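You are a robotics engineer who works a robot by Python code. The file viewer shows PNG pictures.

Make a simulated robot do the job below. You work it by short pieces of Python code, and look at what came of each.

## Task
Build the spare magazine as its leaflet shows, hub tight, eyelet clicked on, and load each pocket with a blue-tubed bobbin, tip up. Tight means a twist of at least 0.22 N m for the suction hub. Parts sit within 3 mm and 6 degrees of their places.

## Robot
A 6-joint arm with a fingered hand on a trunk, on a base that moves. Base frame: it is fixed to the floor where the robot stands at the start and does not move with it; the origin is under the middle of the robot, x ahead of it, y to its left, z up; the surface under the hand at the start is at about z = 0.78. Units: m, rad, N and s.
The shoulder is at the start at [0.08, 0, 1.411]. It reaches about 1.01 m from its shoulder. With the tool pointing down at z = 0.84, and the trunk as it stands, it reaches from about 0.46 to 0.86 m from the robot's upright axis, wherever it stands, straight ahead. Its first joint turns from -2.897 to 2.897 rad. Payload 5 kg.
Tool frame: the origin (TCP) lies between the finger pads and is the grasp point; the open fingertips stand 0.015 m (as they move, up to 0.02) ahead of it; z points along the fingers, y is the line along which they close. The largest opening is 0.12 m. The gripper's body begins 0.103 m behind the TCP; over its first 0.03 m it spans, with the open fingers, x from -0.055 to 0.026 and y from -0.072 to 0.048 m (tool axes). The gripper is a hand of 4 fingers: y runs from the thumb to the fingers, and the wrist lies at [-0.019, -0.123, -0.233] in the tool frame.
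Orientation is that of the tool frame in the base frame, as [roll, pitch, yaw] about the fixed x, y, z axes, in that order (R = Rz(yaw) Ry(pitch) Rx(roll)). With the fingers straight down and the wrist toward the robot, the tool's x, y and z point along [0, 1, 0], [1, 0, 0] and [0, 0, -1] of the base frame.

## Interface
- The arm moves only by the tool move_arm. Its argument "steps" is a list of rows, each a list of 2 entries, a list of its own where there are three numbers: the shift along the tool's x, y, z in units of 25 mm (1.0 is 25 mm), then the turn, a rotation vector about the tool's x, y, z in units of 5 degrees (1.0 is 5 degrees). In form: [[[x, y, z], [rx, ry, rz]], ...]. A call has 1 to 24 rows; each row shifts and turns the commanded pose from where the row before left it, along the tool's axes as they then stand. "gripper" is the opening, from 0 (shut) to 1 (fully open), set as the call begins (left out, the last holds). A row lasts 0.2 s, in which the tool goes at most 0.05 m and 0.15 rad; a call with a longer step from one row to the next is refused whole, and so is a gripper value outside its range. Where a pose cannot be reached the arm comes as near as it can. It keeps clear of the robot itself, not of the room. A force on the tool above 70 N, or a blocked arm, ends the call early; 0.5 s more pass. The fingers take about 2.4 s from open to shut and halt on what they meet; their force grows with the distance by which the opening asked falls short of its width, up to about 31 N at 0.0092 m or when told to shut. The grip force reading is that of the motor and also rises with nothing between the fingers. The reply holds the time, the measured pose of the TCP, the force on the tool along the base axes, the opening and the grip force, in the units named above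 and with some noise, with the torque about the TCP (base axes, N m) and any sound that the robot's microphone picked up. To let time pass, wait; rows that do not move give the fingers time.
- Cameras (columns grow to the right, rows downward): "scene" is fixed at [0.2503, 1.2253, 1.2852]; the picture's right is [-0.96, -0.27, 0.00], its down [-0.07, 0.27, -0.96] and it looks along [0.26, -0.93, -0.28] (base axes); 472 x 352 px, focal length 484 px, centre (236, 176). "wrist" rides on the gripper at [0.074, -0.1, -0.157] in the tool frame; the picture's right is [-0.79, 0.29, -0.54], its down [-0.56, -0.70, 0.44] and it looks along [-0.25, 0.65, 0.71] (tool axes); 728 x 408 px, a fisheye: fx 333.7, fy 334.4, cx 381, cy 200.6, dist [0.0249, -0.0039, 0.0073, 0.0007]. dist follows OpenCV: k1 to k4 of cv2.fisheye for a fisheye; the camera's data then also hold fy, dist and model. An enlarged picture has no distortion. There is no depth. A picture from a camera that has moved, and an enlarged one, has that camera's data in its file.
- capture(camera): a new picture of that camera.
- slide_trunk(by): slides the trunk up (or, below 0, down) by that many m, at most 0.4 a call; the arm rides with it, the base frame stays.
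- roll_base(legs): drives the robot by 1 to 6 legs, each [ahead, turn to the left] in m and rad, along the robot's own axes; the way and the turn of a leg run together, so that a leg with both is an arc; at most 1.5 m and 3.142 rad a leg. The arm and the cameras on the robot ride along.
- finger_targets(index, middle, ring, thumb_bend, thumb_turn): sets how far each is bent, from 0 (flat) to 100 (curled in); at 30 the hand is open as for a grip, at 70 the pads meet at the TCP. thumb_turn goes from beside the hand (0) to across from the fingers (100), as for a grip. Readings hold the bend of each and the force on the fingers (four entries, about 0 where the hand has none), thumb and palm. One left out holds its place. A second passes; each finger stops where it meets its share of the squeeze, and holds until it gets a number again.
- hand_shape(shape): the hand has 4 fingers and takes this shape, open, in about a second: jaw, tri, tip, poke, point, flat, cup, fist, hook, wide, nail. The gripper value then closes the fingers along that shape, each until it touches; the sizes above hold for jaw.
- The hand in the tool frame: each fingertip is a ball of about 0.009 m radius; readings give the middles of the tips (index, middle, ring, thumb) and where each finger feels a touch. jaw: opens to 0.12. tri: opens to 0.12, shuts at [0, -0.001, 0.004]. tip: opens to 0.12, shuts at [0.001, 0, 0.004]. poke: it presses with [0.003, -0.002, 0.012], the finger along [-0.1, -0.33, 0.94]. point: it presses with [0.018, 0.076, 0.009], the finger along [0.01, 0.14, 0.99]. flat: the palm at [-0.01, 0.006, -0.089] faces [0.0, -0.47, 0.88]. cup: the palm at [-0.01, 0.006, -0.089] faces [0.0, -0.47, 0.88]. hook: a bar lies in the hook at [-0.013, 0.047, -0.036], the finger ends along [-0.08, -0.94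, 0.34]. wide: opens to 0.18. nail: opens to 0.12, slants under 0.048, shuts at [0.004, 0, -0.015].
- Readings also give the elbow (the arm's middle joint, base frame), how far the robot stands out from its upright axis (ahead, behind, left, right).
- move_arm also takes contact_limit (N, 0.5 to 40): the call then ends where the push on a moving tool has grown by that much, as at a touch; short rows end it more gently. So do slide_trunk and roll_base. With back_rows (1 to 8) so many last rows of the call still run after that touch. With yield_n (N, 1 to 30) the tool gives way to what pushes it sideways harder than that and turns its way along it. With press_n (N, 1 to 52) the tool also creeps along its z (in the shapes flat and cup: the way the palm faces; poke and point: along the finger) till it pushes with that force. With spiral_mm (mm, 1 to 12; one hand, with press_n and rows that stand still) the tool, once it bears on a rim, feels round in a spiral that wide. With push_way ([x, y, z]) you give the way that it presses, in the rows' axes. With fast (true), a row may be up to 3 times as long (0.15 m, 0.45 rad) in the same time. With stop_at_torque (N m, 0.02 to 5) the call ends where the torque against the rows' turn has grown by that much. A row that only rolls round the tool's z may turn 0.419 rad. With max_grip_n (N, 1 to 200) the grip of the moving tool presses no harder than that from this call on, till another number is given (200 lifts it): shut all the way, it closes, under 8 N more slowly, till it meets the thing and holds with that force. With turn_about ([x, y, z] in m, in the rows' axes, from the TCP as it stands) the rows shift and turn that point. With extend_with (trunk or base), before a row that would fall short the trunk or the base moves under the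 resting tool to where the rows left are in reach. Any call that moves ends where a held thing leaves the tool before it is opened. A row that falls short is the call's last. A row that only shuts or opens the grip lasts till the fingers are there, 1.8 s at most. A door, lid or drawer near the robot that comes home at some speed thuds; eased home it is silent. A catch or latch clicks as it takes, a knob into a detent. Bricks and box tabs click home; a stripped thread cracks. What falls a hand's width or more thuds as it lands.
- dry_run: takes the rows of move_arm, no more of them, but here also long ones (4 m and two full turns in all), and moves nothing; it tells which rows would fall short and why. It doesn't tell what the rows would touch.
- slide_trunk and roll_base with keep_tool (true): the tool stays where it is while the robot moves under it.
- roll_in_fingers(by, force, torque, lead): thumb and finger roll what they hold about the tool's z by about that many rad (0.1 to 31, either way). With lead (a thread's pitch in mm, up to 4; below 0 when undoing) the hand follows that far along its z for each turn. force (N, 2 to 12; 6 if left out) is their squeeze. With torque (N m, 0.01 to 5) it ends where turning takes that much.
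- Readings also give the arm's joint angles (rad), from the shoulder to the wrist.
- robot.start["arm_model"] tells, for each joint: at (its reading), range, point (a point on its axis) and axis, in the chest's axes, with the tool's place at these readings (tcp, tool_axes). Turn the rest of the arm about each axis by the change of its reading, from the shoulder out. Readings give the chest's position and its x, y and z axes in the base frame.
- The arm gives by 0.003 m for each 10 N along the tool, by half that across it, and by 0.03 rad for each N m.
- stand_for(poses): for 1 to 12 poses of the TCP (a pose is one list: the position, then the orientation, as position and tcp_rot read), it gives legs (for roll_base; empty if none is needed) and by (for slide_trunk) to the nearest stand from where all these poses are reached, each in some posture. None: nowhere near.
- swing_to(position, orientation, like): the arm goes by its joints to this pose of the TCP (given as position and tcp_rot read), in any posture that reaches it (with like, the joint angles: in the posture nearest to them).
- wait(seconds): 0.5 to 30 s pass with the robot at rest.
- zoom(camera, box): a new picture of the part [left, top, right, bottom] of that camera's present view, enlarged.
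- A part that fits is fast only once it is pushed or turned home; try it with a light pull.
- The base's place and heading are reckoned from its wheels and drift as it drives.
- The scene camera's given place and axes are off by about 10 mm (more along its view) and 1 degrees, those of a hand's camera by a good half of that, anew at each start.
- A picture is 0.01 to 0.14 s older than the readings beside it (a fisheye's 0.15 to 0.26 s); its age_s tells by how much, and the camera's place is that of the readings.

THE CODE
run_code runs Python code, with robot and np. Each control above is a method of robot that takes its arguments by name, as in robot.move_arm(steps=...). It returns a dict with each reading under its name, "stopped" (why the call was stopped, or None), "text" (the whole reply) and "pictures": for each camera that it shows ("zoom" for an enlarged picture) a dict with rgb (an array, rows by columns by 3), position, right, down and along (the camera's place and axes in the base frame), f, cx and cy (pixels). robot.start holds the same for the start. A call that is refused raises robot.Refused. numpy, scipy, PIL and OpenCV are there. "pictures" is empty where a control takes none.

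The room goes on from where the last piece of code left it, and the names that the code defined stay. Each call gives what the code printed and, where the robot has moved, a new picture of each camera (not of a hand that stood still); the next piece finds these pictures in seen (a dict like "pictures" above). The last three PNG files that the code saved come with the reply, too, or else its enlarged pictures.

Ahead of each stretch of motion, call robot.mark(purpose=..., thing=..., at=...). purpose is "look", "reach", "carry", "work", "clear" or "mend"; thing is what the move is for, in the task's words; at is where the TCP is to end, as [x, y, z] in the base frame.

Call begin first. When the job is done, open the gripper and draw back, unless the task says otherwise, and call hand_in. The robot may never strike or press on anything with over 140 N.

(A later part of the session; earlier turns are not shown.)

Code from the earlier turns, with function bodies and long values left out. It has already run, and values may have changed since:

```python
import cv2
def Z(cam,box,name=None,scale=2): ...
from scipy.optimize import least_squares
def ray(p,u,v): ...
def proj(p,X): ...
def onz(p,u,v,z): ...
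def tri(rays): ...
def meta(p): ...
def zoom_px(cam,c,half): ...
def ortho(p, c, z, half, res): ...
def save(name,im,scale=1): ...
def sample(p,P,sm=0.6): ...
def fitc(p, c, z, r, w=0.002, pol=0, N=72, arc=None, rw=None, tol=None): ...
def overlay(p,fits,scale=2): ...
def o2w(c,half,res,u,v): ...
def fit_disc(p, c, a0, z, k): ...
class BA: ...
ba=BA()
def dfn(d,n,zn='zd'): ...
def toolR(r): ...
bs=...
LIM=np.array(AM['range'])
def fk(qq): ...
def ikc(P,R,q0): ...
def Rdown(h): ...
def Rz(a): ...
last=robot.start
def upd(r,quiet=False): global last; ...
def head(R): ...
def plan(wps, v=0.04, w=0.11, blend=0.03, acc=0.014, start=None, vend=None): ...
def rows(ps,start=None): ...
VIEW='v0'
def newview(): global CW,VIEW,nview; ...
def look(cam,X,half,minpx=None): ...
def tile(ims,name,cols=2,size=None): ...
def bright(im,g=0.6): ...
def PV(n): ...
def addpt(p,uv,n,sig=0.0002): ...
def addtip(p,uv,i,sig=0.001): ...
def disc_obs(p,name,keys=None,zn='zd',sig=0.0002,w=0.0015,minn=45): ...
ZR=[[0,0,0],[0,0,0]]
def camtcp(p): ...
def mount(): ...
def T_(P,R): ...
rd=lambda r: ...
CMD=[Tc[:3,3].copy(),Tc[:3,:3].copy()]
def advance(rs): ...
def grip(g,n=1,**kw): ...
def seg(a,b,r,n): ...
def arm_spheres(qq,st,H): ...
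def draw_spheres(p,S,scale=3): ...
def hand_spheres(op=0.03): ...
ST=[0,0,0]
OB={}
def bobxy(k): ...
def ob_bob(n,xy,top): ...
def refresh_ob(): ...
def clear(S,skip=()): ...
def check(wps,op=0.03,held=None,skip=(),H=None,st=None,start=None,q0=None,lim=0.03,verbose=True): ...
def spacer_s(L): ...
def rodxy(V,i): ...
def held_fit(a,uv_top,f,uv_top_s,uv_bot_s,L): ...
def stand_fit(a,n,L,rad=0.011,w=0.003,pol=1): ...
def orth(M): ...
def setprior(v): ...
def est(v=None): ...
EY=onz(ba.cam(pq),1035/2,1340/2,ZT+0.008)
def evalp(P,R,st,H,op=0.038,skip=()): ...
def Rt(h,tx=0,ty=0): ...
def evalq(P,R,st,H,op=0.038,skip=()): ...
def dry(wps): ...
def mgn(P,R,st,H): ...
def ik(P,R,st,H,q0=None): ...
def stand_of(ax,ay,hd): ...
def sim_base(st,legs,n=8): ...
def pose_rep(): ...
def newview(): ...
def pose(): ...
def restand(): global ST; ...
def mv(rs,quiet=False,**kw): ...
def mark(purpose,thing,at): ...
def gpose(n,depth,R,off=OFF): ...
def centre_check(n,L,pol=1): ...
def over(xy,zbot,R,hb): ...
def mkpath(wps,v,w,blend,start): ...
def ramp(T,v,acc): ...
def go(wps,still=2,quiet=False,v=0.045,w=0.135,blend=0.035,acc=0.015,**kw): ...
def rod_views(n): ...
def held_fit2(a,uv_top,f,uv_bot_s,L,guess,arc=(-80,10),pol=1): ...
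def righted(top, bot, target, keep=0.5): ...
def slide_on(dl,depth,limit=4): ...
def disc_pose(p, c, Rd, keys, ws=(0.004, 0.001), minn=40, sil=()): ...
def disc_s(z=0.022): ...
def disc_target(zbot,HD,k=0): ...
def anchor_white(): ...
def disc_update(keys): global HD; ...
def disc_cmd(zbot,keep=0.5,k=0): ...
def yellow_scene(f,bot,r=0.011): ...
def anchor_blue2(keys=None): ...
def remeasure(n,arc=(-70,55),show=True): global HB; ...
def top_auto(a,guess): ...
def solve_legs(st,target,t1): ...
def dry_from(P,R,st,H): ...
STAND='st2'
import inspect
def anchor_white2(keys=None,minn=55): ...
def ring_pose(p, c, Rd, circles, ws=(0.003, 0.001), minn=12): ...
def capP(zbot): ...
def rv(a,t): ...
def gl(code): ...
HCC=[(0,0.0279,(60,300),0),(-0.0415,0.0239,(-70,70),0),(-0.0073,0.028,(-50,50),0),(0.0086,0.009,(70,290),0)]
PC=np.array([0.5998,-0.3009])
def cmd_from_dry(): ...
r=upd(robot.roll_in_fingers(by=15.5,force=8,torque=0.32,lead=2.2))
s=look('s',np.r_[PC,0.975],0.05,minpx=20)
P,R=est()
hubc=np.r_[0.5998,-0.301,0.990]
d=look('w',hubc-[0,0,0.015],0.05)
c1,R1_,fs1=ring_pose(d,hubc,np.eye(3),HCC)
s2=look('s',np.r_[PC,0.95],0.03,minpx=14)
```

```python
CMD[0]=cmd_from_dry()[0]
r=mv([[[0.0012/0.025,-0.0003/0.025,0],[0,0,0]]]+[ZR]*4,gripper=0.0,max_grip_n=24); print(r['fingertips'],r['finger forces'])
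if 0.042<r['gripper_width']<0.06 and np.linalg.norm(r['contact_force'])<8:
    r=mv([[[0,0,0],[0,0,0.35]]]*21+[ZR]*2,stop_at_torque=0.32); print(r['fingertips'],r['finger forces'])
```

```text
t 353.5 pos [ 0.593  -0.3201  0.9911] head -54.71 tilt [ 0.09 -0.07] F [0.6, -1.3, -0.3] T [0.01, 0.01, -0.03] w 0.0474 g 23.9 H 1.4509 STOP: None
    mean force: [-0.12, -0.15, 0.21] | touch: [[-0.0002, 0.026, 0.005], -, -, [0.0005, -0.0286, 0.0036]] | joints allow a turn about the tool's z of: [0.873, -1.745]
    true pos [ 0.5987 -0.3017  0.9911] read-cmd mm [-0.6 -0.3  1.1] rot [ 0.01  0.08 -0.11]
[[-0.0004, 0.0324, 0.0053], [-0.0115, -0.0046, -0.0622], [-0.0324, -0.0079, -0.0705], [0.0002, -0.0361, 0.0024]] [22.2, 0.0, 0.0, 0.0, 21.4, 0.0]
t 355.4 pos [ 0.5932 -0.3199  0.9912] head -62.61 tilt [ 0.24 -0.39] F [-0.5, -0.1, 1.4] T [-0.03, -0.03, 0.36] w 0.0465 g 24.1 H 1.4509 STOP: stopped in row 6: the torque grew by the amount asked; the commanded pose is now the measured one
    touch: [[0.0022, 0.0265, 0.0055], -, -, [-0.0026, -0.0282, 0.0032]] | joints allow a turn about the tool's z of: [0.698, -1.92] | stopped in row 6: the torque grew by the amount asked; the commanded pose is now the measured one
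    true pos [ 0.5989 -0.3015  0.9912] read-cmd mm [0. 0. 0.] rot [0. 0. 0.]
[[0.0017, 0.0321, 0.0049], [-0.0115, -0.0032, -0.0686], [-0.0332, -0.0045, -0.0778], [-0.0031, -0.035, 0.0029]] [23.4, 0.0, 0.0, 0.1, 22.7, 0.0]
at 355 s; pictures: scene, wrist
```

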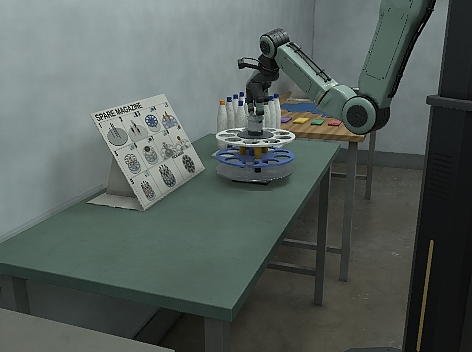

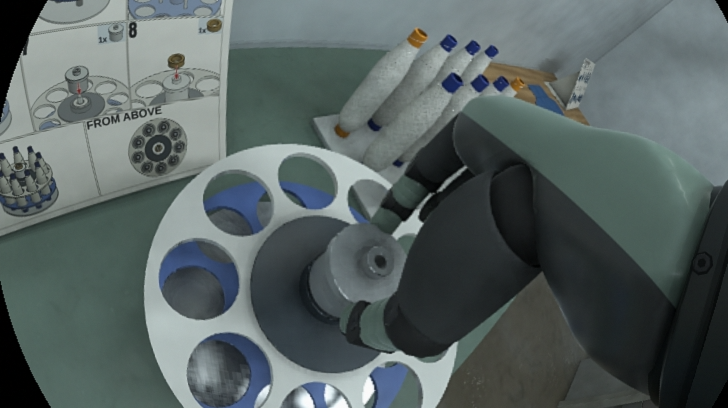

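```python
print({k:bobxy(k).round(3) for k in bs}); print(EY, LIM)
```

```text
{'00': array([ 0.784, -0.546]), '10': array([ 0.778, -0.62 ]), '20': array([ 0.772, -0.695]), '30': array([ 0.766, -0.77 ]), '01': array([ 0.709, -0.538]), '11': array([ 0.703, -0.614]), '21': array([ 0.697, -0.688]), '31': array([ 0.691, -0.765]), '02': array([ 0.635, -0.533]), '12': array([ 0.629, -0.608]), '22': array([ 0.623, -0.682]), '32': array([ 0.616, -0.757])}
[ 0.675 -0.865  0.789] [[-2.8623  2.8623]
 [-1.1519  2.1642]
 [ 0.      0.    ]
 [ 0.0349  2.5656]
 [-2.8623  2.8623]
 [-2.0071  2.0071]
 [-3.002   3.002 ]]
at 355 s; pictures: none, as the robot has not moved
```

```python
OB['hub2']=[(*PC,0.948,0.99,0.028),(*PC,0.99,0.999,0.009)]
a0=ba.v['white2'][2]; POCK=[ba.v['white2'][:2]+0.094*np.array([np.cos(a0+np.radians(40*(i+0.5))),np.sin(a0+np.radians(40*(i+0.5)))]) for i in range(9)]
print(np.round(POCK,3), ba.v['disc'])
BL=['10','20','30','01','11','21','02','22','32']
def azi(P,ax_): return np.degrees(np.arctan2(P[1]-ax_[1],P[0]-ax_[0]))
for ax_ in [(0.12,-0.45),(0.09,-0.45),(0.06,-0.45),(0.09,-0.52),(0.06,-0.52),(0.03,-0.5)]:
    st_=stand_of(*ax_,-50); out=[]
    for H in (1.45,1.56):
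        e=max((mgn(np.r_[EY[:2],0.78],Rdown(h),st_,H),h) for h in (10,20))
        e2=max((mgn(np.r_[EY[:2],0.78],Rdown(h),st_,H-0.15),h) for h in (10,20))
        bl=min(mgn(np.r_[bobxy(k),0.995],Rdown(azi(bobxy(k),ax_)),st_,H) for k in BL)
        bh=[min(mgn(np.r_[bobxy(k),z],Rdown(azi(bobxy(k),ax_)),st_,H) for k in BL) for z in (1.15,1.22)]
        ph=[min(mgn(np.r_[p_,z],Rdown(azi(p_,ax_)),st_,H) for p_ in POCK) for z in (1.02,1.15,1.24)]
        out.append((H,'eye',np.round(e,2).tolist(),np.round(e2,2).tolist(),'bob',round(bl,2),np.round(bh,2).tolist(),'pock',np.round(ph,2).tolist()))
    print(ax_); [print('   ',o) for o in out]
```

```text
[[ 0.69  -0.276]
 [ 0.653 -0.224]
 [ 0.59  -0.208]
 [ 0.532 -0.235]
 [ 0.506 -0.294]
 [ 0.523 -0.356]
 [ 0.576 -0.392]
 [ 0.64  -0.386]
 [ 0.685 -0.34 ]] [0.044  0.0049 0.094  0.0273]
(0.12, -0.45)
    (1.45, 'eye', [-1, 20], [0.68, 10.0], 'bob', np.float64(0.44), [-0.01, -0.2], 'pock', [0.18, -0.18, -0.5])
    (1.56, 'eye', [-1, 20], [0.41, 10.0], 'bob', np.float64(0.36), [0.3, 0.1], 'pock', [0.29, 0.14, -0.11])
(0.09, -0.45)
    (1.45, 'eye', [-1, 20], [0.75, 10.0], 'bob', np.float64(0.46), [0.04, -0.14], 'pock', [0.25, -0.14, -0.43])
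    (1.56, 'eye', [-1, 20], [-1, 20], 'bob', np.float64(0.44), [0.34, 0.14], 'pock', [0.35, 0.22, -0.07])
(0.06, -0.45)
    (1.45, 'eye', [-1, 20], [0.61, 10.0], 'bob', np.float64(0.49), [0.09, -0.07], 'pock', [0.33, -0.09, -0.36])
    (1.56, 'eye', [-1, 20], [-1, 20], 'bob', np.float64(0.51), [0.37, 0.19], 'pock', [0.41, 0.26, -0.03])
(0.09, -0.52)
    (1.45, 'eye', [0.38, 10.0], [0.68, 10.0], 'bob', np.float64(0.46), [0.03, -0.15], 'pock', [0.31, -0.11, -0.38])
    (1.56, 'eye', [-1, 20], [0.71, 10.0], 'bob', np.float64(0.43), [0.33, 0.13], 'pock', [0.49, 0.26, -0.04])
(0.06, -0.52)
    (1.45, 'eye', [-1, 20], [0.74, 10.0], 'bob', np.float64(0.49), [0.08, -0.09], 'pock', [0.34, -0.06, -0.32])
    (1.56, 'eye', [-1, 20], [0.45, 10.0], 'bob', np.float64(0.5), [0.36, 0.18], 'pock', [0.56, 0.28, -0.0])
(0.03, -0.5)
    (1.45, 'eye', [-1, 20], [0.71, 10.0], 'bob', np.float64(0.52), [0.13, -0.02], 'pock', [0.36, -0.03, -0.27])
    (1.56, 'eye', [-1, 20], [-1, 20], 'bob', np.float64(0.52), [0.4, 0.23], 'pock', [0.61, 0.3, 0.03])
at 355 s; pictures: none, as the robot has not moved
```

```python
tg=np.array(stand_of(0.06,-0.52,-58)); print(tg,ST)
def two_legs(st,tg,d1):
    f=lambda x:(np.array(sim_base(st,[[d1,x[0]],[x[1],x[2]]],20)[-1])-tg)*[10,10,1]
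    x=least_squares(f,[-1.3,0.4,1.0]).x; return [[d1,float(x[0])],[float(x[1]),float(x[2])]]
def three_legs(st,tg,d1,d3):
    f=lambda x:(np.array(sim_base(st,[[d1,x[0]],[x[1],0],[d3,x[2]]],20)[-1])-tg)*[10,10,1]
    x=least_squares(f,[-1.0,0.4,0.7]).x; return [[d1,float(x[0])],[float(x[1]),0.],[d3,float(x[2])]]
PK=np.array([0.56,-0.50,1.06]); RK=Rdown(-25)
for legs in (two_legs(ST,tg,0.0),three_legs(ST,tg,0.0,0.0),three_legs(ST,tg,0.06,0.08)):
    print(np.round(legs,3)); path=sim_base(ST,legs,6); o=[]
    for st_ in path:
        qq,e,mg,_=ik(PK,RK,st_,1.45); o.append((round(np.degrees(qq[0])),round(float(mg),2)))
    print(o, np.round(np.array(path)[:,0].min(),2), np.round(np.array(path)[:,0].max(),2))
# eyelet approach from the new stand
for h in (0,10,20,30):
    print(h,[(H,z,np.round(evalq(np.r_[EY[:2],z],Rdown(h),tg,H,op=0.042)[:2],3).tolist(),evalq(np.r_[EY[:2],z],Rdown(h),tg,H,op=0.042)[2]) for H,z in ((1.45,1.04),(1.45,0.95),(1.35,0.85),(1.35,0.775),(1.3,0.775))])
```

```text
[ 0.0176 -0.4522 -1.0123] [np.float64(0.10429788892625654), np.float64(0.023296010764208668), np.float64(-0.7208864083385303)]
[[ 0.    -1.769]
 [ 0.53   1.478]]
[(-3, 0.34), (-23, 0.36), (-42, 0.38), (-60, 0.42), (-78, 0.46), (-95, 0.51), (-89, 0.5), (-84, 0.47), (-79, 0.41), (-74, 0.34), (-70, 0.26), (-66, 0.16)] -0.04 0.1
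[[ 0.    -1.03 ]
 [ 0.483  0.   ]
 [ 0.     0.739]]
[(5, 0.33), (-6, 0.34), (-18, 0.35), (-29, 0.36), (-40, 0.38), (-51, 0.4), (-58, 0.35), (-67, 0.31), (-77, 0.28), (-87, 0.26), (-98, 0.24), (-109, 0.23), (-102, 0.21), (-95, 0.2), (-88, 0.19), (-81, 0.18), (-74, 0.17), (-66, 0.16)] 0.02 0.1
[[ 0.06  -1.163]
 [ 0.361  0.   ]
 [ 0.08   0.871]]
[(4, 0.32), (-9, 0.31), (-22, 0.31), (-36, 0.32), (-49, 0.33), (-62, 0.34), (-68, 0.32), (-75, 0.31), (-83, 0.3), (-91, 0.29), (-99, 0.28), (-106, 0.28), (-100, 0.26), (-93, 0.25), (-87, 0.23), (-80, 0.21), (-73, 0.18), (-66, 0.16)] 0.0 0.12
0 [(1.45, 1.04, [0.075, 0.527], 'bob31'), (1.45, 0.95, [0.055, 0.735], 'bob31'), (1.35, 0.85, [0.027, 0.735], 'bob32'), (1.35, 0.775, [0.012, 0.907], 'bob32'), (1.3, 0.775, [0.012, 0.798], 'bob32')]
10 [(1.45, 1.04, [0.07, 0.492], 'bob31'), (1.45, 0.95, [0.05, 0.693], 'bob31'), (1.35, 0.85, [0.048, 0.693], 'bob31'), (1.35, 0.775, [0.033, 0.787], 'bob32'), (1.3, 0.775, [0.033, 0.756], 'bob32')]
20 [(1.45, 1.04, [0.065, 0.452], 'bob31'), (1.45, 0.95, [0.045, 0.649], 'bob31'), (1.35, 0.85, [0.041, 0.649], 'bob31'), (1.35, 0.775, [0.041, 0.612], 'bob31'), (1.3, 0.775, [0.041, 0.713], 'bob31')]
30 [(1.45, 1.04, [0.061, 0.411], 'bob31'), (1.45, 0.95, [0.041, 0.613], 'bob31'), (1.35, 0.85, [0.034, 0.613], 'bob31'), (1.35, 0.775, [0.034, 0.173], 'bob31'), (1.3, 0.775, [0.034, 0.647], 'bob31')]
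at 355 s; pictures: none, as the robot has not moved
```

```python
P0=CMD[0].copy()
mark('clear','suction hub',PK)
r=mv([ZR]*2,gripper=0.62,quiet=True); print(r['gripper_width'],r['wrist_torque'])
wps=[(P0+[0,0,0.06],None),(PK,RK)]
check(wps,op=0.075,lim=0.04)
r=go(wps,gripper=0.62)
newview(); print(anchor_white2()); ba.solve(6); P,R=est(); print(P,P-CMD[0])
```

```text
0.0722 [-0.02, 0.03, -0.01]
ik err 0.0000 margin 0.22 q_end [ 0.29  0.49  0.    1.75  0.33 -1.67 -0.44] {'hub2': 9, 'post': 37}
t 359.4 pos [ 0.551  -0.5171  1.0601] head -26.52 tilt [-0.04 -0.08] F [0.4, -0.8, -0.1] T [0.01, -0.02, 0.0] w 0.0722 g 0.1 H 1.4509 STOP: None
    mean force: [0.79, -0.24, 0.17] | joints allow a turn about the tool's z of: [1.745, -1.047]
    true pos [ 0.5599 -0.4994  1.0601] read-cmd mm [-0.1  0.6  0.1] rot [-0.04 -0.08 -0.59]
7
chi2 330.4 nobs 449 worst [('index_w', 183.6), ('mid_w', 178.6), ('index_s', 150.3), ('thumb_s', 139.0), ('thumb_w', 130.4), ('blue2p2wv32', 5.1)]
[ 0.56   -0.4989  1.0604] [0.     0.0011 0.0004]
at 359 s; pictures: scene, wrist, 432_zoom.png
```

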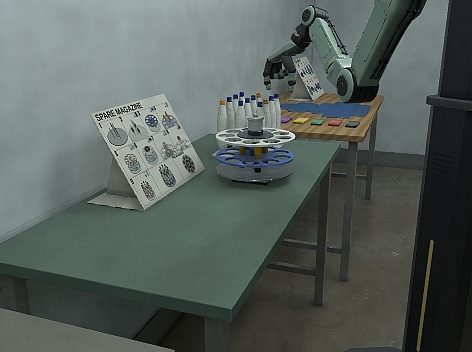

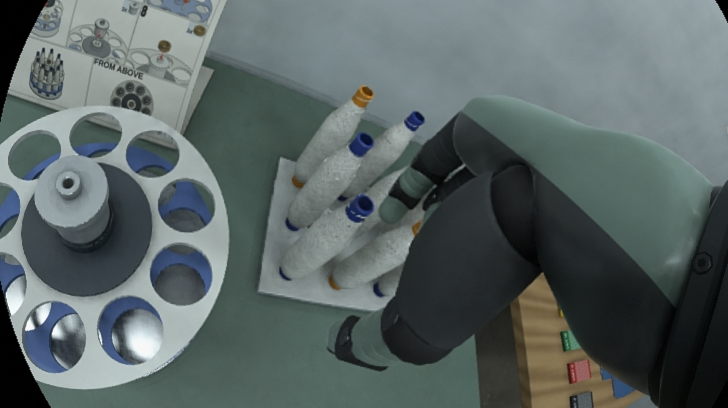

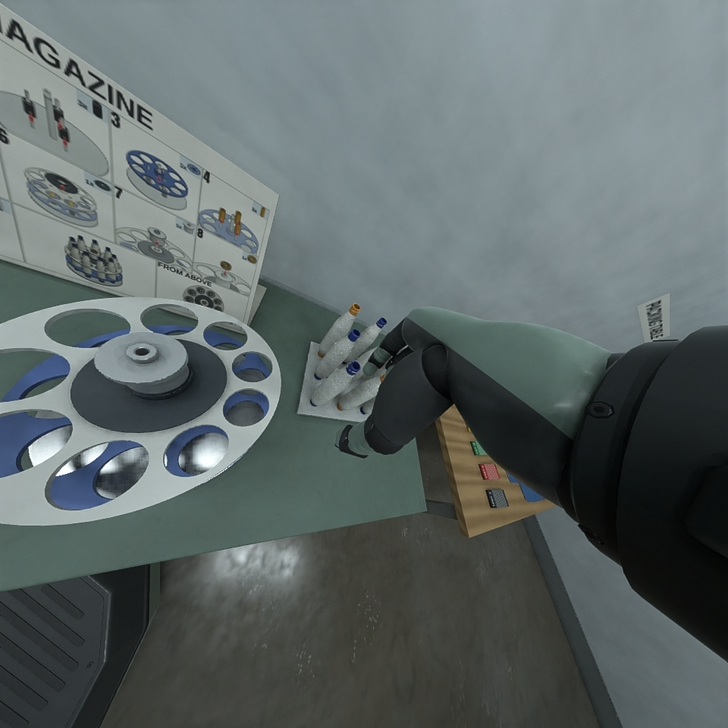

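```python
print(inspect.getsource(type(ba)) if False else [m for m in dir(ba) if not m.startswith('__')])
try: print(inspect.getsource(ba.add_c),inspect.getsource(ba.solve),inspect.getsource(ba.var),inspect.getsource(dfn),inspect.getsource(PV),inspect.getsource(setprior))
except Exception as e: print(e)
ims=[]
for k in ('02','01','10','00'):
    c_=np.r_[bobxy(k),1.003]; d=look('w',c_,0.022,minpx=20)
    f=fitc(d,c_[:2],1.003,0.0095,w=0.004,rw=0.0008); print(k,f['c'],c_[:2],f['r'],f['n'],f['rms'])
    ims.append(cv2.resize(bright(overlay(d,[f],1),0.7),(500,500)))
tile(ims,'ov.png')
```

```text
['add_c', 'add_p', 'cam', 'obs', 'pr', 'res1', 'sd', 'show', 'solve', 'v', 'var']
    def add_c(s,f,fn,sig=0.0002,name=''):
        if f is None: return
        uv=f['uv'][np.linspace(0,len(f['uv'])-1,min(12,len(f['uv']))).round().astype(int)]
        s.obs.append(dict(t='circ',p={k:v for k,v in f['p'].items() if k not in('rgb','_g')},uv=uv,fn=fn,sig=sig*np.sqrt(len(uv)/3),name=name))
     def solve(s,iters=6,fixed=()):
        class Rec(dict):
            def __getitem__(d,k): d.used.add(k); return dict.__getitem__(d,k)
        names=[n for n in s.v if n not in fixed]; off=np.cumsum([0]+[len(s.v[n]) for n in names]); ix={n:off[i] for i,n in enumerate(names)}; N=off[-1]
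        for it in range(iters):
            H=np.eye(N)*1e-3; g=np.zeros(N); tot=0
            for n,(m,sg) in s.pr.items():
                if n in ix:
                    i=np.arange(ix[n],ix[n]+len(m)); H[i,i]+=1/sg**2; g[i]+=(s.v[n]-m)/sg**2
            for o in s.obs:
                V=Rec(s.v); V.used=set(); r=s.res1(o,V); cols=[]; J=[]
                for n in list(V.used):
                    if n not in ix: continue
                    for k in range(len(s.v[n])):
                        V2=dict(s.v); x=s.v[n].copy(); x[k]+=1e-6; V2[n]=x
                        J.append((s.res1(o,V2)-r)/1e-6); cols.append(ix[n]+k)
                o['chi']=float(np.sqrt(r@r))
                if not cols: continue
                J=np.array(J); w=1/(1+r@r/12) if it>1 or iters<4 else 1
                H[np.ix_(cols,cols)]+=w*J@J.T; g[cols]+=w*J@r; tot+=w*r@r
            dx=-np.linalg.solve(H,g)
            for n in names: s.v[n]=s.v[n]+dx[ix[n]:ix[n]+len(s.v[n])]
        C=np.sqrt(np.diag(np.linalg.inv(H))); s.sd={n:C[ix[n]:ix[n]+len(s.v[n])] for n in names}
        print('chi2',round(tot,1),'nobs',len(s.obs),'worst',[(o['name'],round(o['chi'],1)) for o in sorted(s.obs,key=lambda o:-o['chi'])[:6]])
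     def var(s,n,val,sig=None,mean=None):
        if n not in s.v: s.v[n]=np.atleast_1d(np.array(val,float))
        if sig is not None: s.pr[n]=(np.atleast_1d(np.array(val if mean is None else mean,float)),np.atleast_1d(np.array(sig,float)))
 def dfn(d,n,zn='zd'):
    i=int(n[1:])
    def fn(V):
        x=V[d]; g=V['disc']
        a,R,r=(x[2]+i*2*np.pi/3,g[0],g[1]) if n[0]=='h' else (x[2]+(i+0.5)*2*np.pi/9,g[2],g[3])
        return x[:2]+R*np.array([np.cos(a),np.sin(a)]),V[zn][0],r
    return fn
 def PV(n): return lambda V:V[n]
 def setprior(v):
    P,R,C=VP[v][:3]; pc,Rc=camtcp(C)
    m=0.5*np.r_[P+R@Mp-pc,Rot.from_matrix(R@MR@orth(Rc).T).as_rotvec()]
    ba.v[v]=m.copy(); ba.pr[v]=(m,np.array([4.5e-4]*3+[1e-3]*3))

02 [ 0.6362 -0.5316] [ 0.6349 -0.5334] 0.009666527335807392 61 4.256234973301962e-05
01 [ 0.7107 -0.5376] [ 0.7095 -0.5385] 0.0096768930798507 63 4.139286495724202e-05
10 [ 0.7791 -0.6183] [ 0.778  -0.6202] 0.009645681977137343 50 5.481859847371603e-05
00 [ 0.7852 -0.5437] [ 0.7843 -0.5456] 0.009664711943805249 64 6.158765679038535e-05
at 359 s; pictures: ov.png
```

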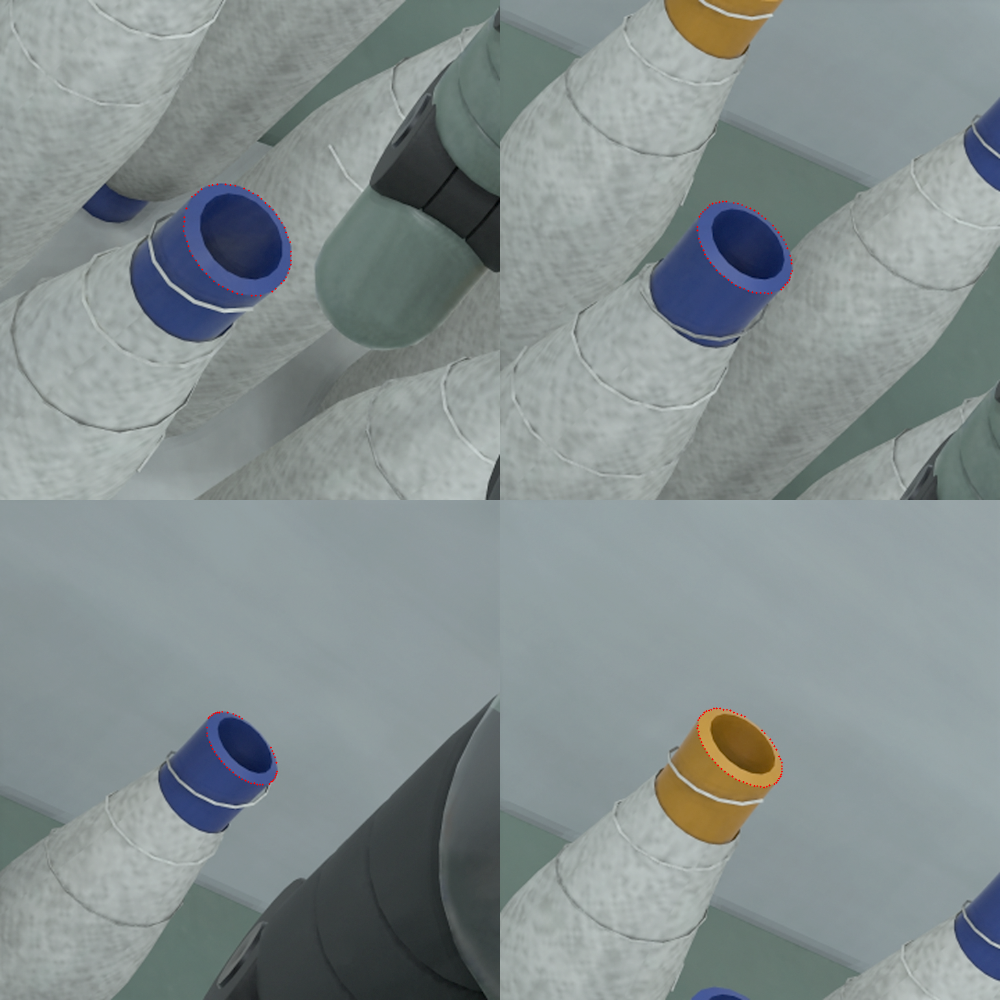

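```python
ba.obs=[o for o in ba.obs if not(o['name'].startswith('white2') and o['p'].get('view')==VIEW)]
ba.var('white3',ba.v['white2'].copy(),[0.002,0.002,0.03]); ba.var('flange',[0.5999,-0.3008,0.9899],[0.001,0.001,0.001]); ba.var('rtip',[0.00966],[0.0002])
def inview(X,mar=25):
    u=proj(ba.cam(CW),X); return mar<u[0]<728-mar and mar<u[1]<408-mar
def pocket_obs(idx,w=0.002,sig=0.00025,minn=50):
    ims=[]
    for i in idx:
        cc,z,r_=dfn('white3','p%d'%i,'zd3')(ba.v)
        if not inview(np.r_[cc,z],15): continue
        d=look('w',np.r_[cc,z],0.034); fs=disc_obs(d,'white3',keys=['p%d'%i],zn='zd3',w=w,minn=minn,sig=sig)
        if fs: ims.append(i)
    return ims
def tip_obs(k,w=0.003,name=None,ims=None,minn=40):
    n=name or 'bob'+k; c_=ba.v[n] if n in ba.v else np.r_[bobxy(k),1.003]
    if not inview(c_,12): return None
    d=look('w',c_,0.022,minpx=20); f=fitc(d,c_[:2],c_[2],0.00966,w=w,rw=0.0003)
    if ims is not None: ims.append(cv2.resize(bright(overlay(d,[f],1),0.7),(400,400)))
    if f and f['n']>=minn and abs(f['r']-0.00966)<0.0003 and f['rms']<0.00012:
        if n not in ba.v: ba.var(n,np.r_[f['c'],c_[2]],[0.01,0.01,0.002])
        ba.add_c(f,lambda V,n=n:(V[n][:2],V[n][2],V['rtip'][0]),0.00025,n+'w'+VIEW); return f['c']
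def flange_obs(w=0.003):
    c_=ba.v['flange']
    if not inview(c_,12): return None
    d=look('w',c_,0.04); az=np.degrees(np.arctan2(*(d['position'][:2]-c_[:2])[::-1])); f=fitc(d,c_[:2],c_[2],0.0279,w=w,rw=0.0004,arc=(az+70,az+290))
    if f and f['n']>35 and f['rms']<0.00015: ba.add_c(f,lambda V:(V['flange'][:2],V['flange'][2],0.0279),0.00025,'flange'+VIEW); return f['c']
print(pocket_obs(range(9)),[tip_obs(k) for k in('02','01','10','00')],flange_obs()); ba.solve(8)
print(ba.v['white2'],ba.v['white3'],ba.v['flange'],[ba.v['bob'+k] for k in('02','01','10','00')],est()[0]-CMD[0])
legs=three_legs(ST,tg,0.0,0.10); print(legs)
print([(round(np.degrees(x[0][0])),round(float(x[2]),2)) for x in [ik(CMD[0],CMD[1],st_,1.45) for st_ in sim_base(ST,legs,4)]])
```

```text
[0, 1, 4, 5, 6, 7, 8] [array([ 0.6365, -0.5319]), array([ 0.7112, -0.538 ]), array([ 0.7798, -0.6189]), array([ 0.7859, -0.5441])] [ 0.6005 -0.3005]
chi2 295.9 nobs 454 worst [('index_w', 183.6), ('mid_w', 178.6), ('index_s', 150.2), ('thumb_s', 138.9), ('thumb_w', 130.5), ('blue2p2wv32', 5.1)]
[ 0.5988 -0.3012 -0.0803] [ 0.5995 -0.3022 -0.0897] [ 0.6003 -0.3015  0.99  ] [array([ 0.635 , -0.5329,  1.0025]), array([ 0.7098, -0.5392,  1.0024]), array([ 0.7781, -0.6204,  1.0023]), array([ 0.7844, -0.5457,  1.0023])] [-0.0009  0.0003  0.0002]
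[[0.0, -1.1104596627370606], [0.3925431965995546, 0.0], [0.1, 0.8190551049193118]]
[(-2, 0.34), (-20, 0.35), (-38, 0.38), (-56, 0.41), (-65, 0.36), (-76, 0.33), (-89, 0.3), (-101, 0.29), (-93, 0.26), (-84, 0.23), (-75, 0.2), (-66, 0.16)]
at 359 s; pictures: 447_zoom.png, 448_zoom.png, 449_zoom.png
```

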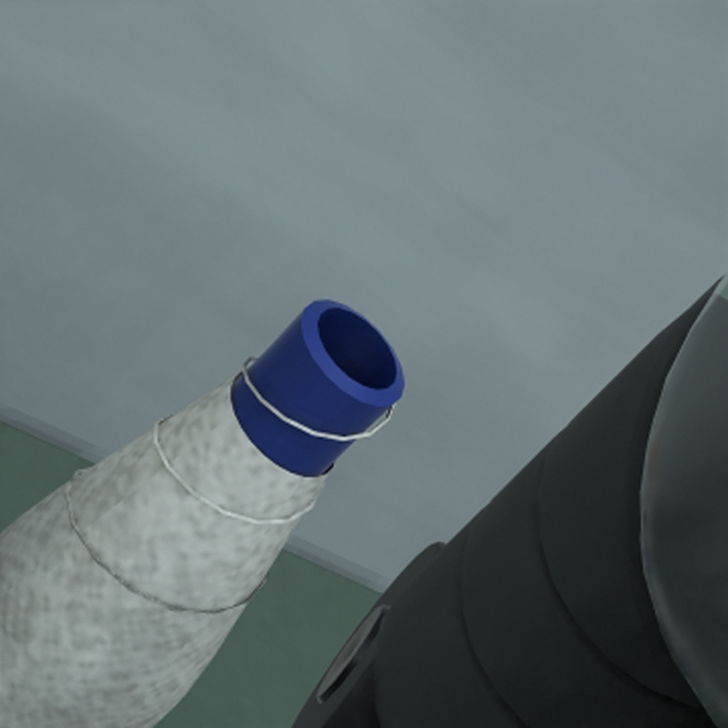

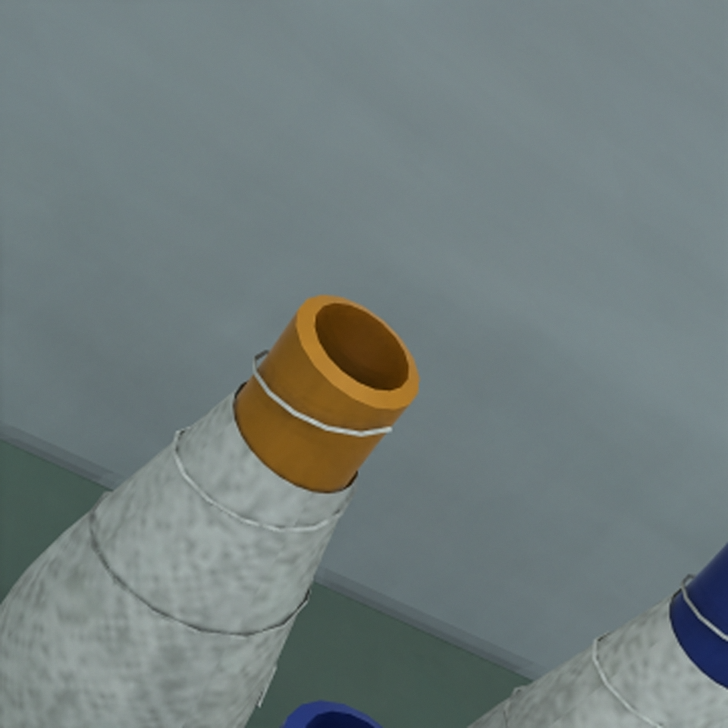

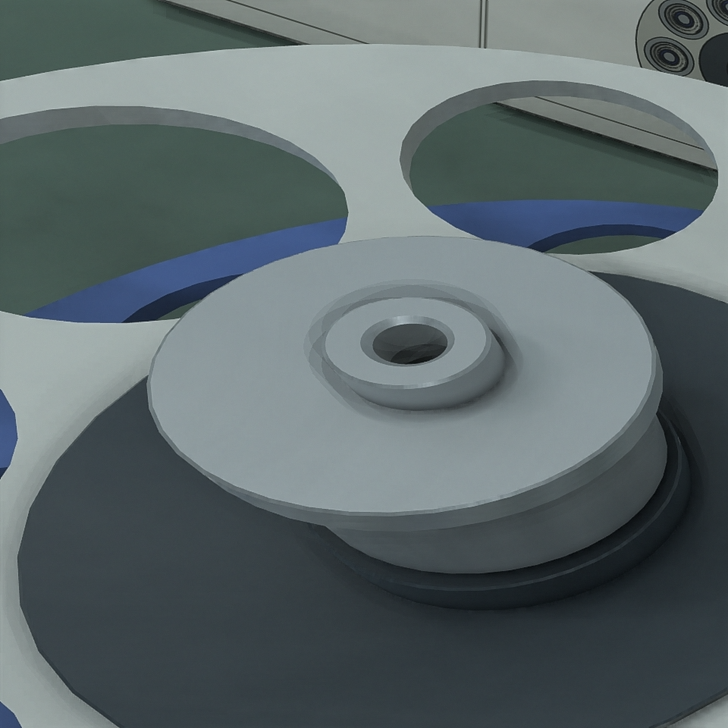

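```python
mark('reach','eyelet',CMD[0])
r=upd(robot.roll_base(legs=[[round(a,4),round(b,4)] for a,b in legs],keep_tool=True)); print(r['text'])
```

```text
t 383.8 pos [ 0.5464 -0.5132  1.0607] head -26.86 tilt [-0.04 -0.08] F [0.7, 0.0, 0.6] T [-0.03, -0.02, 0.01] w 0.0722 g 0.1 H 1.4502 STOP: None
time_s: 383.8
position: [0.5464, -0.5132, 1.0607]
tcp_rot: [3.14, 0.0, 1.102]
contact_force: [0.7, 0.0, 0.6]
wrist_torque: [-0.03, -0.02, 0.01]
gripper_width: 0.0722
grasp_force: 0.1
shape: tip
bend: [45.0, 93.0, 95.0, 46.0, 100.0]
finger forces: [0.0, 0.1, 0.1, 0.0, 0.0, 0.0]
fingertips: [[-0.0001, 0.0465, 0.0047], [-0.0107, -0.0041, -0.0556], [-0.0327, -0.0094, -0.0659], [0.0, -0.0476, 0.0034]]
joint angles: [-1.168, 0.239, 0.0, 2.178, -0.36, -1.84, 0.4]
elbow: [0.1744, -0.5061, 1.0616]
trunk travel left (down, up): [-0.73, 0.11]
robot x, y, heading: [0.0042, -0.4564, -1.038]
stands out: [0.391, 0.296, 0.489, 0.338]
chest position: [0.0031, -0.456, 1.4502]
chest axes: [[0.508, -0.8614, -0.0001], [0.8614, 0.508, -0.0001], [0.0001, 0.0, 1.0]]
at 384 s; pictures: scene, wrist
```

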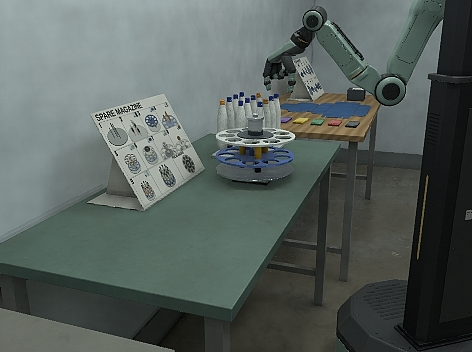

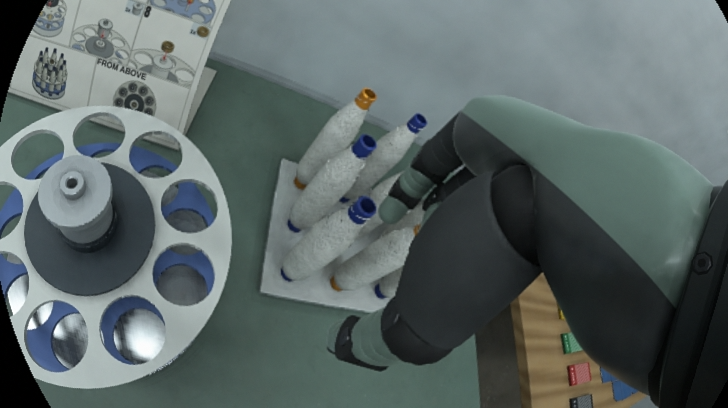

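```python
Pold,Rold=est(); old=ba.v[STAND].copy(); Pr,Rr=pose_rep()
th=np.radians(head(Rold)-head(Rr)+0.8); s0=np.r_[(Pold-Rz(th)@Pr)[:2],th]; print(old,s0)
STAND='st3'; ba.var(STAND,s0,[0.03,0.03,0.05]); CMD[0],CMD[1]=pose(); newview()
print([tip_obs(k,w=0.007) for k in('02','01','10','00')],flange_obs(w=0.007)); ba.solve(8); print(ba.v[STAND])
print(pocket_obs(range(9))); ba.solve(8); print(ba.v[STAND],ba.sd[STAND]); restand(); CMD[0],CMD[1]=est(); print(CMD[0],head(CMD[1]),cmd_from_dry()[0],head(cmd_from_dry()[1]))
print(ba.v['white3'],ba.v['flange']); save('x.png',np.zeros((4,4,3),np.uint8))
```

```text
[0.0003 0.0091 0.0158] [-0.0049 -0.0058  0.0349]
[array([ 0.6344, -0.5336]), array([ 0.7087, -0.5397]), array([ 0.7768, -0.6199]), None] [ 0.5987 -0.3037]
chi2 297.5 nobs 458 worst [('index_w', 183.6), ('mid_w', 178.6), ('index_s', 150.2), ('thumb_s', 138.9), ('thumb_w', 130.5), ('blue2p2wv32', 5.1)]
[-0.0026 -0.0016  0.0307]
[0, 1, 4, 5, 6, 7, 8]
chi2 298.5 nobs 465 worst [('index_w', 183.6), ('mid_w', 178.6), ('index_s', 150.2), ('thumb_s', 138.9), ('thumb_w', 130.5), ('blue2p2wv32', 5.1)]
[-0.0025 -0.0015  0.0305] [0.0009 0.0012 0.0016]
stand [ 0.0144 -0.4572 -1.0075]
[ 0.5597 -0.4976  1.0605] -25.18143989455642 [ 0.5589 -0.4969  1.0602] -25.077978497321077
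[ 0.5996 -0.3023 -0.0895] [ 0.6003 -0.3017  0.9901]
at 384 s; pictures: scene, wrist
```

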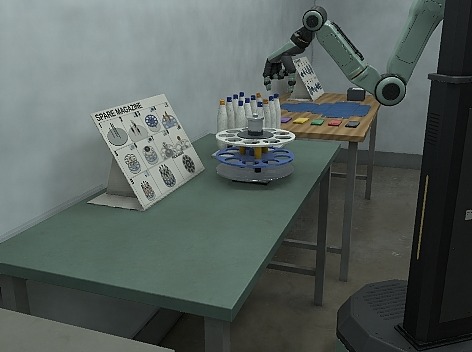

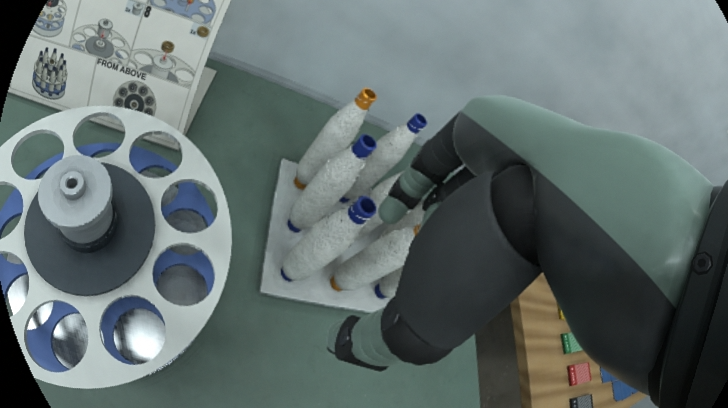

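```python
CMD[0]=0.5*(CMD[0]+cmd_from_dry()[0])
for k in bs: ob_bob('bob'+k,bobxy(k),1.003)
Re=Rdown(15)
wps=[(np.array([0.60,-0.80,1.06]),Rdown(5)),(np.array([0.668,-0.87,1.02]),Re),(np.r_[EY[:2],0.93],Re)]
q,b,e,m_=check(wps,op=0.06,lim=0.05)
mark('reach','eyelet',np.r_[EY[:2],0.78])
if min(b.values())>0.02 and e<1e-3:
    r=upd(robot.hand_shape(shape='nail')); print(r['fingertips'])
    r=go(wps,gripper=0.35); print(r['fingertips'])
    newview(); P,R=est(); print(P,P-CMD[0])
    d=look('w',EY,0.08)
```

```text
ik err 0.0001 margin 0.17 q_end [-0.35  0.71  0.    0.96  0.52 -1.28 -0.97] {'bob22': 41, 'bob32': 41, 'bob12': 41, 'bob02': 45, 'bob31': 45}
t 384.7 pos [ 0.5464 -0.5128  1.0607] head -26.86 tilt [-0.04 -0.08] F [-0.4, -0.3, -0.1] T [-0.02, -0.01, -0.02] w 0.1094 g 0.0 H 1.4502 STOP: None
[[-0.0002, 0.0683, 0.0029], [-0.0107, -0.0041, -0.0556], [-0.0327, -0.0094, -0.0659], [-0.0002, -0.0701, 0.0024]]
t 388.3 pos [ 0.651  -0.8836  0.93  ] head 13.19 tilt [0.15 0.13] F [0.9, -0.1, 0.8] T [0.0, -0.01, 0.03] w 0.0427 g 0.1 H 1.4502 STOP: None
    mean force: [-0.44, 0.05, -0.17] | joints allow a turn about the tool's z of: [2.269, -0.349]
    true pos [ 0.6751 -0.8648  0.93  ] read-cmd mm [ 0.1  0.1 -0. ] rot [ 0.14  0.13 -0.06]
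[[0.0029, 0.0301, -0.0145], [-0.0119, -0.0044, -0.0546], [-0.0329, -0.0079, -0.0644], [0.0033, -0.0316, -0.016]]
[ 0.6755 -0.8646  0.9296] [ 0.0005  0.0004 -0.0004]
at 388 s; pictures: scene, wrist, 472_zoom.png
```

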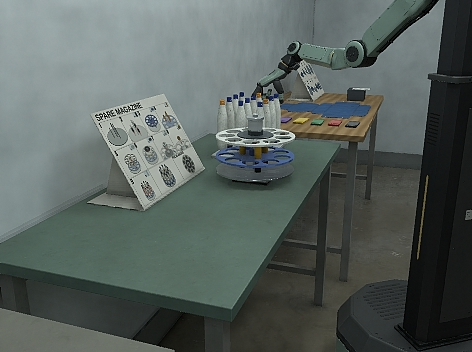

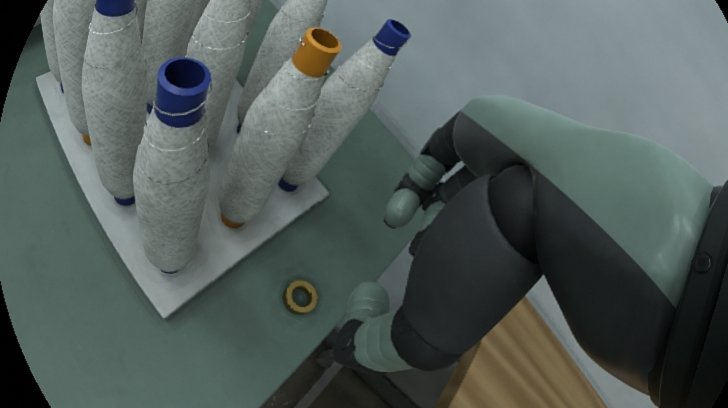

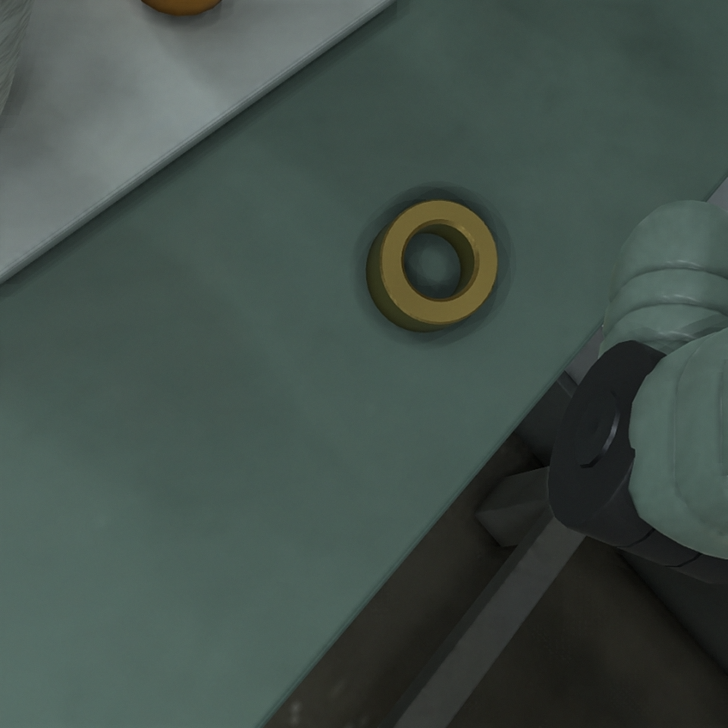

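```python
e0=onz(d,439,262,0.793); print(e0)
ims=[]; print([tip_obs(k,ims=ims,w=0.004) for k in('32','31','30')]); ba.solve(6); print([ba.v['bob'+k] for k in('32','31','30') if 'bob'+k in ba.v],est()[0]-CMD[0])
d=look('w',e0-[0,0,0.005],0.024,minpx=24); e0=onz(d,*proj(d,e0),0.793)
az=np.degrees(np.arctan2(*(d['position'][:2]-e0[:2])[::-1]))
fa=fitc(d,e0[:2],0.793,0.0158,w=0.002,rw=0.001,pol=-1); fb=fitc(d,fa['c'],0.781,fa['r'],w=0.002,rw=0.0004,arc=(az-70,az+70),pol=1)
for f in (fa,fb): print(f['c'],f['r'],f['n'],f['rms'])
u=d['position'][:2]-fa['c']; u/=np.linalg.norm(u); tn=np.linalg.norm(d['position'][:2]-fa['c'])/(d['position'][2]-0.793)
print('height',0.012+((fb['c']-fa['c'])@u+fb['r']-fa['r'])/tn)
save('ov.png',bright(overlay(d,[fa,fb],1),0.7)); eyA=(d,fa,fb)
```

```text
[ 0.6863 -0.8616  0.793 ]
[array([ 0.6184, -0.7568]), array([ 0.6916, -0.7628]), array([ 0.7648, -0.7686])]
chi2 305.1 nobs 468 worst [('index_w', 183.5), ('mid_w', 178.5), ('index_s', 150.2), ('thumb_s', 138.9), ('thumb_w', 130.5), ('blue2p2wv32', 5.1)]
[array([ 0.6168, -0.7569,  1.002 ]), array([ 0.6909, -0.7629,  1.0021]), array([ 0.7655, -0.7686,  1.0019])] [-0.0012 -0.0002  0.0001]
[ 0.6858 -0.8623] 0.015437528737049443 63 2.3384275081098628e-05
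[ 0.6861 -0.8624] 0.016036090148585 70 2.6919445749442278e-05
height 0.012675108287575261
at 388 s; pictures: ov.png
```

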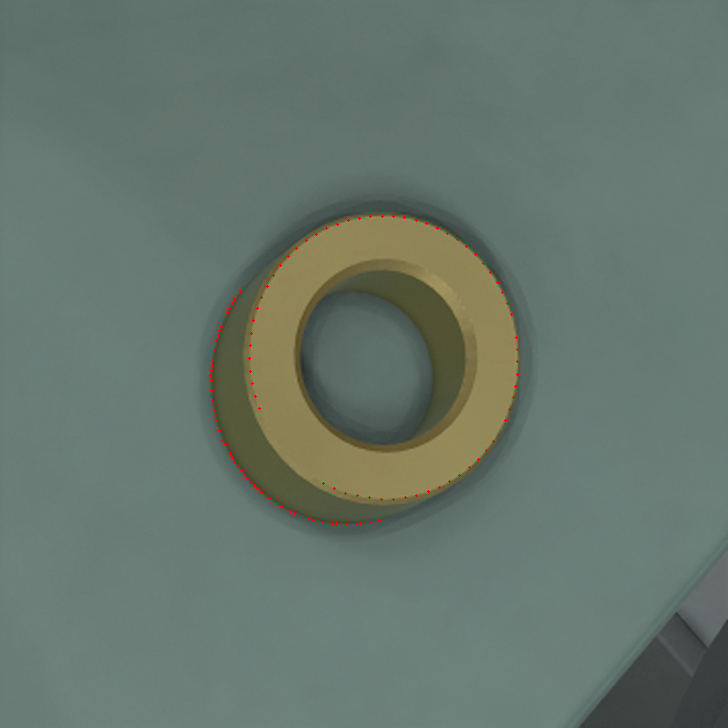

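```python
EY=np.r_[fa['c'],0.793]
for k in('32','31','30'): ob_bob('bob'+k,bobxy(k),1.003)
tipm=np.array([0.0031,-0.0008,0])
Pt=np.r_[EY[:2],0.7865]-Re@tipm
q,b,e,m_=check([(Pt+[0,0,0.01],Re),(Pt-[0,0,0.012],Re)],op=0.06,lim=0.05,H=1.345,start=(CMD[0]-[0,0,0.105],CMD[1]))
r=upd(robot.slide_trunk(by=-0.105)); CMD[0]=CMD[0]-[0,0,0.105]; print(pose()[0]-CMD[0])
if not r['stopped']:
    r=go([(Pt+[0,0,0.018],Re),(Pt,Re)],v=0.012,acc=0.006,blend=0.008)
newview(); P,R=est(); print(P,P-CMD[0])
d=look('w',EY-[0,0,0.005],0.045)
fa=fitc(d,EY[:2],0.793,0.01545,w=0.003,rw=0.0004,pol=-1); print(fa['c'],fa['r'],fa['n'],'in tool',(R.T@(np.r_[fa['c'],0.793]-P)*1000).round(1),last['fingertips'])
save('ov.png',bright(overlay(d,[fa],1),0.7))
```

```text
ik err 0.0000 margin 0.64 q_end [-0.36  0.78  0.    0.68  0.56 -1.1  -1.08] {'table': -23, 'bob32': 36, 'bob30': 42, 'bob31': 46}
t 390.1 pos [ 0.6502 -0.883   0.8253] head 13.19 tilt [0.05 0.05] F [0.2, 0.4, 0.1] T [0.0, -0.02, 0.0] w 0.0427 g 0.0 H 1.3439 STOP: None
[-0.0021  0.0003  0.0003]
t 391.7 pos [ 0.6634 -0.8821  0.7883] head 13.19 tilt [0.15 0.13] F [0.1, -0.3, -0.4] T [0.05, 0.0, 0.0] w 0.0427 g 0.0 H 1.344 STOP: None
    mean force: [0.24, -0.36, 0.5] | joints allow a turn about the tool's z of: [1.92, -0.175]
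    true pos [ 0.6861 -0.8634  0.7883] read-cmd mm [-1.3  1.7  1.8] rot [ 0.14  0.13 -0.16]
[ 0.686  -0.8641  0.7876] [-0.0014  0.001   0.0011]
[ 0.6853 -0.8612] 0.015949185323550847 57 in tool [ 3.   0.1 -5.4] [[0.0029, 0.0301, -0.0145], [-0.0119, -0.0044, -0.0546], [-0.0329, -0.0079, -0.0644], [0.0033, -0.0316, -0.016]]
at 392 s; pictures: scene, wrist, ov.png
```

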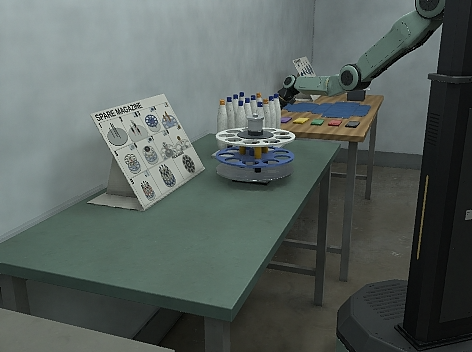

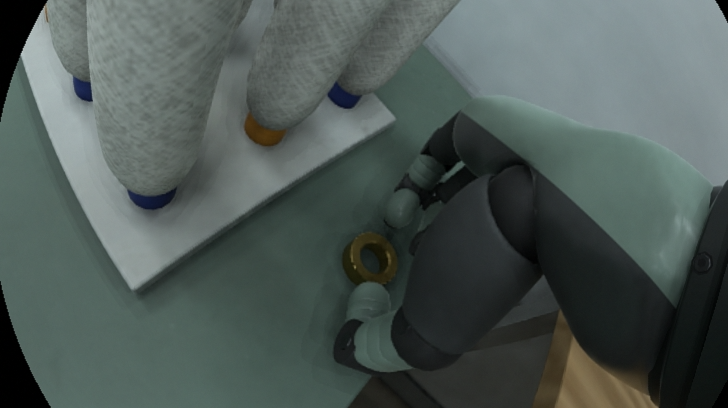

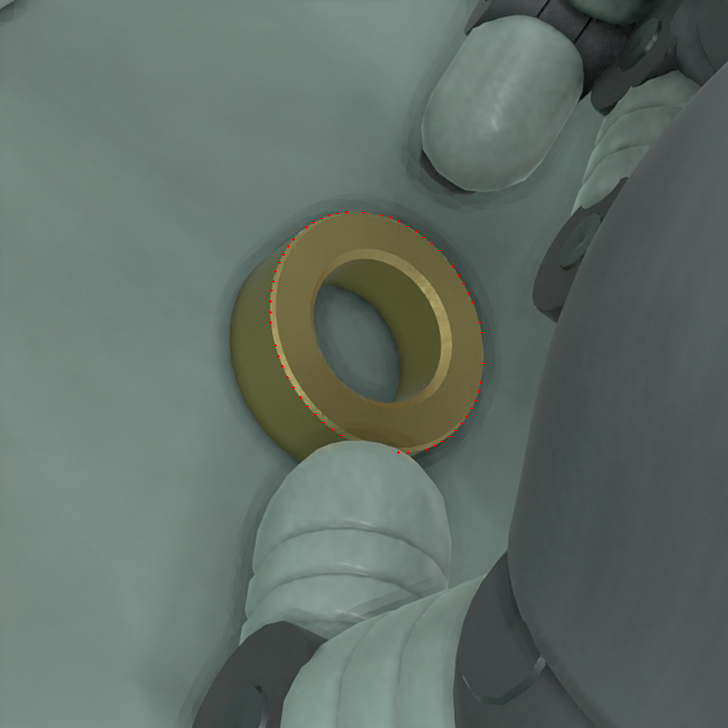

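```python
r=mv([[[0,0.0006/0.025,0.003/0.025],[0,0,0]],[[0,0,0.003/0.025],[0,0,0]]]+[ZR]*4,press_n=3); print(r['fingertips'],r['finger forces'])
if not r['stopped']:
    r=mv([ZR]*5,gripper=0.0,max_grip_n=5,press_n=3); print(r['fingertips'],r['finger forces'])
newview(); P,R=est(); print(P,P-CMD[0])
d=look('w',EY-[0,0,0.005],0.045); eye0=d
save('ov.png',bright(d['rgb'],0.7))
```

```text
t 393.3 pos [ 0.6637 -0.8823  0.7754] head 13.19 tilt [0.16 0.07] F [0.2, 1.7, 1.2] T [0.06, -0.05, 0.01] w 0.0428 g 0.1 H 1.344 STOP: None
    mean force: [0.02, 0.0, 0.24] | touch: [[0.0062, 0.0263, -0.0052], -, -, -] | joints allow a turn about the tool's z of: [1.92, -0.175]
    true pos [ 0.6864 -0.8636  0.7754] read-cmd mm [0. 0. 0.] rot [0. 0. 0.]
[[0.0029, 0.0301, -0.0145], [-0.0119, -0.0044, -0.0546], [-0.0329, -0.0079, -0.0644], [0.0033, -0.0316, -0.016]] [1.8, 0.0, 0.0, 0.0, 0.0, 0.0]
t 395.4 pos [ 0.6647 -0.8832  0.7735] head 13.19 tilt [0.16 0.07] F [-0.5, 0.0, 3.2] T [0.01, -0.04, 0.01] w 0.028 g 5.0 H 1.344 STOP: None
    mean force: [0.55, 0.1, 2.49] | touch: [[0.005, 0.0166, -0.0129], -, -, [0.0024, -0.0161, -0.0168]] | joints allow a turn about the tool's z of: [1.92, -0.175]
    true pos [ 0.6874 -0.8645  0.7735] read-cmd mm [0. 0. 0.] rot [0. 0. 0.]
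[[0.0042, 0.0219, -0.0155], [-0.0112, -0.0028, -0.0663], [-0.0334, -0.0073, -0.0753], [0.0031, -0.0235, -0.017]] [8.1, 0.1, 0.0, 0.0, 6.3, 0.1]
[ 0.6874 -0.8642  0.7739] [0.     0.0002 0.0004]
at 395 s; pictures: scene, wrist, ov.png
```

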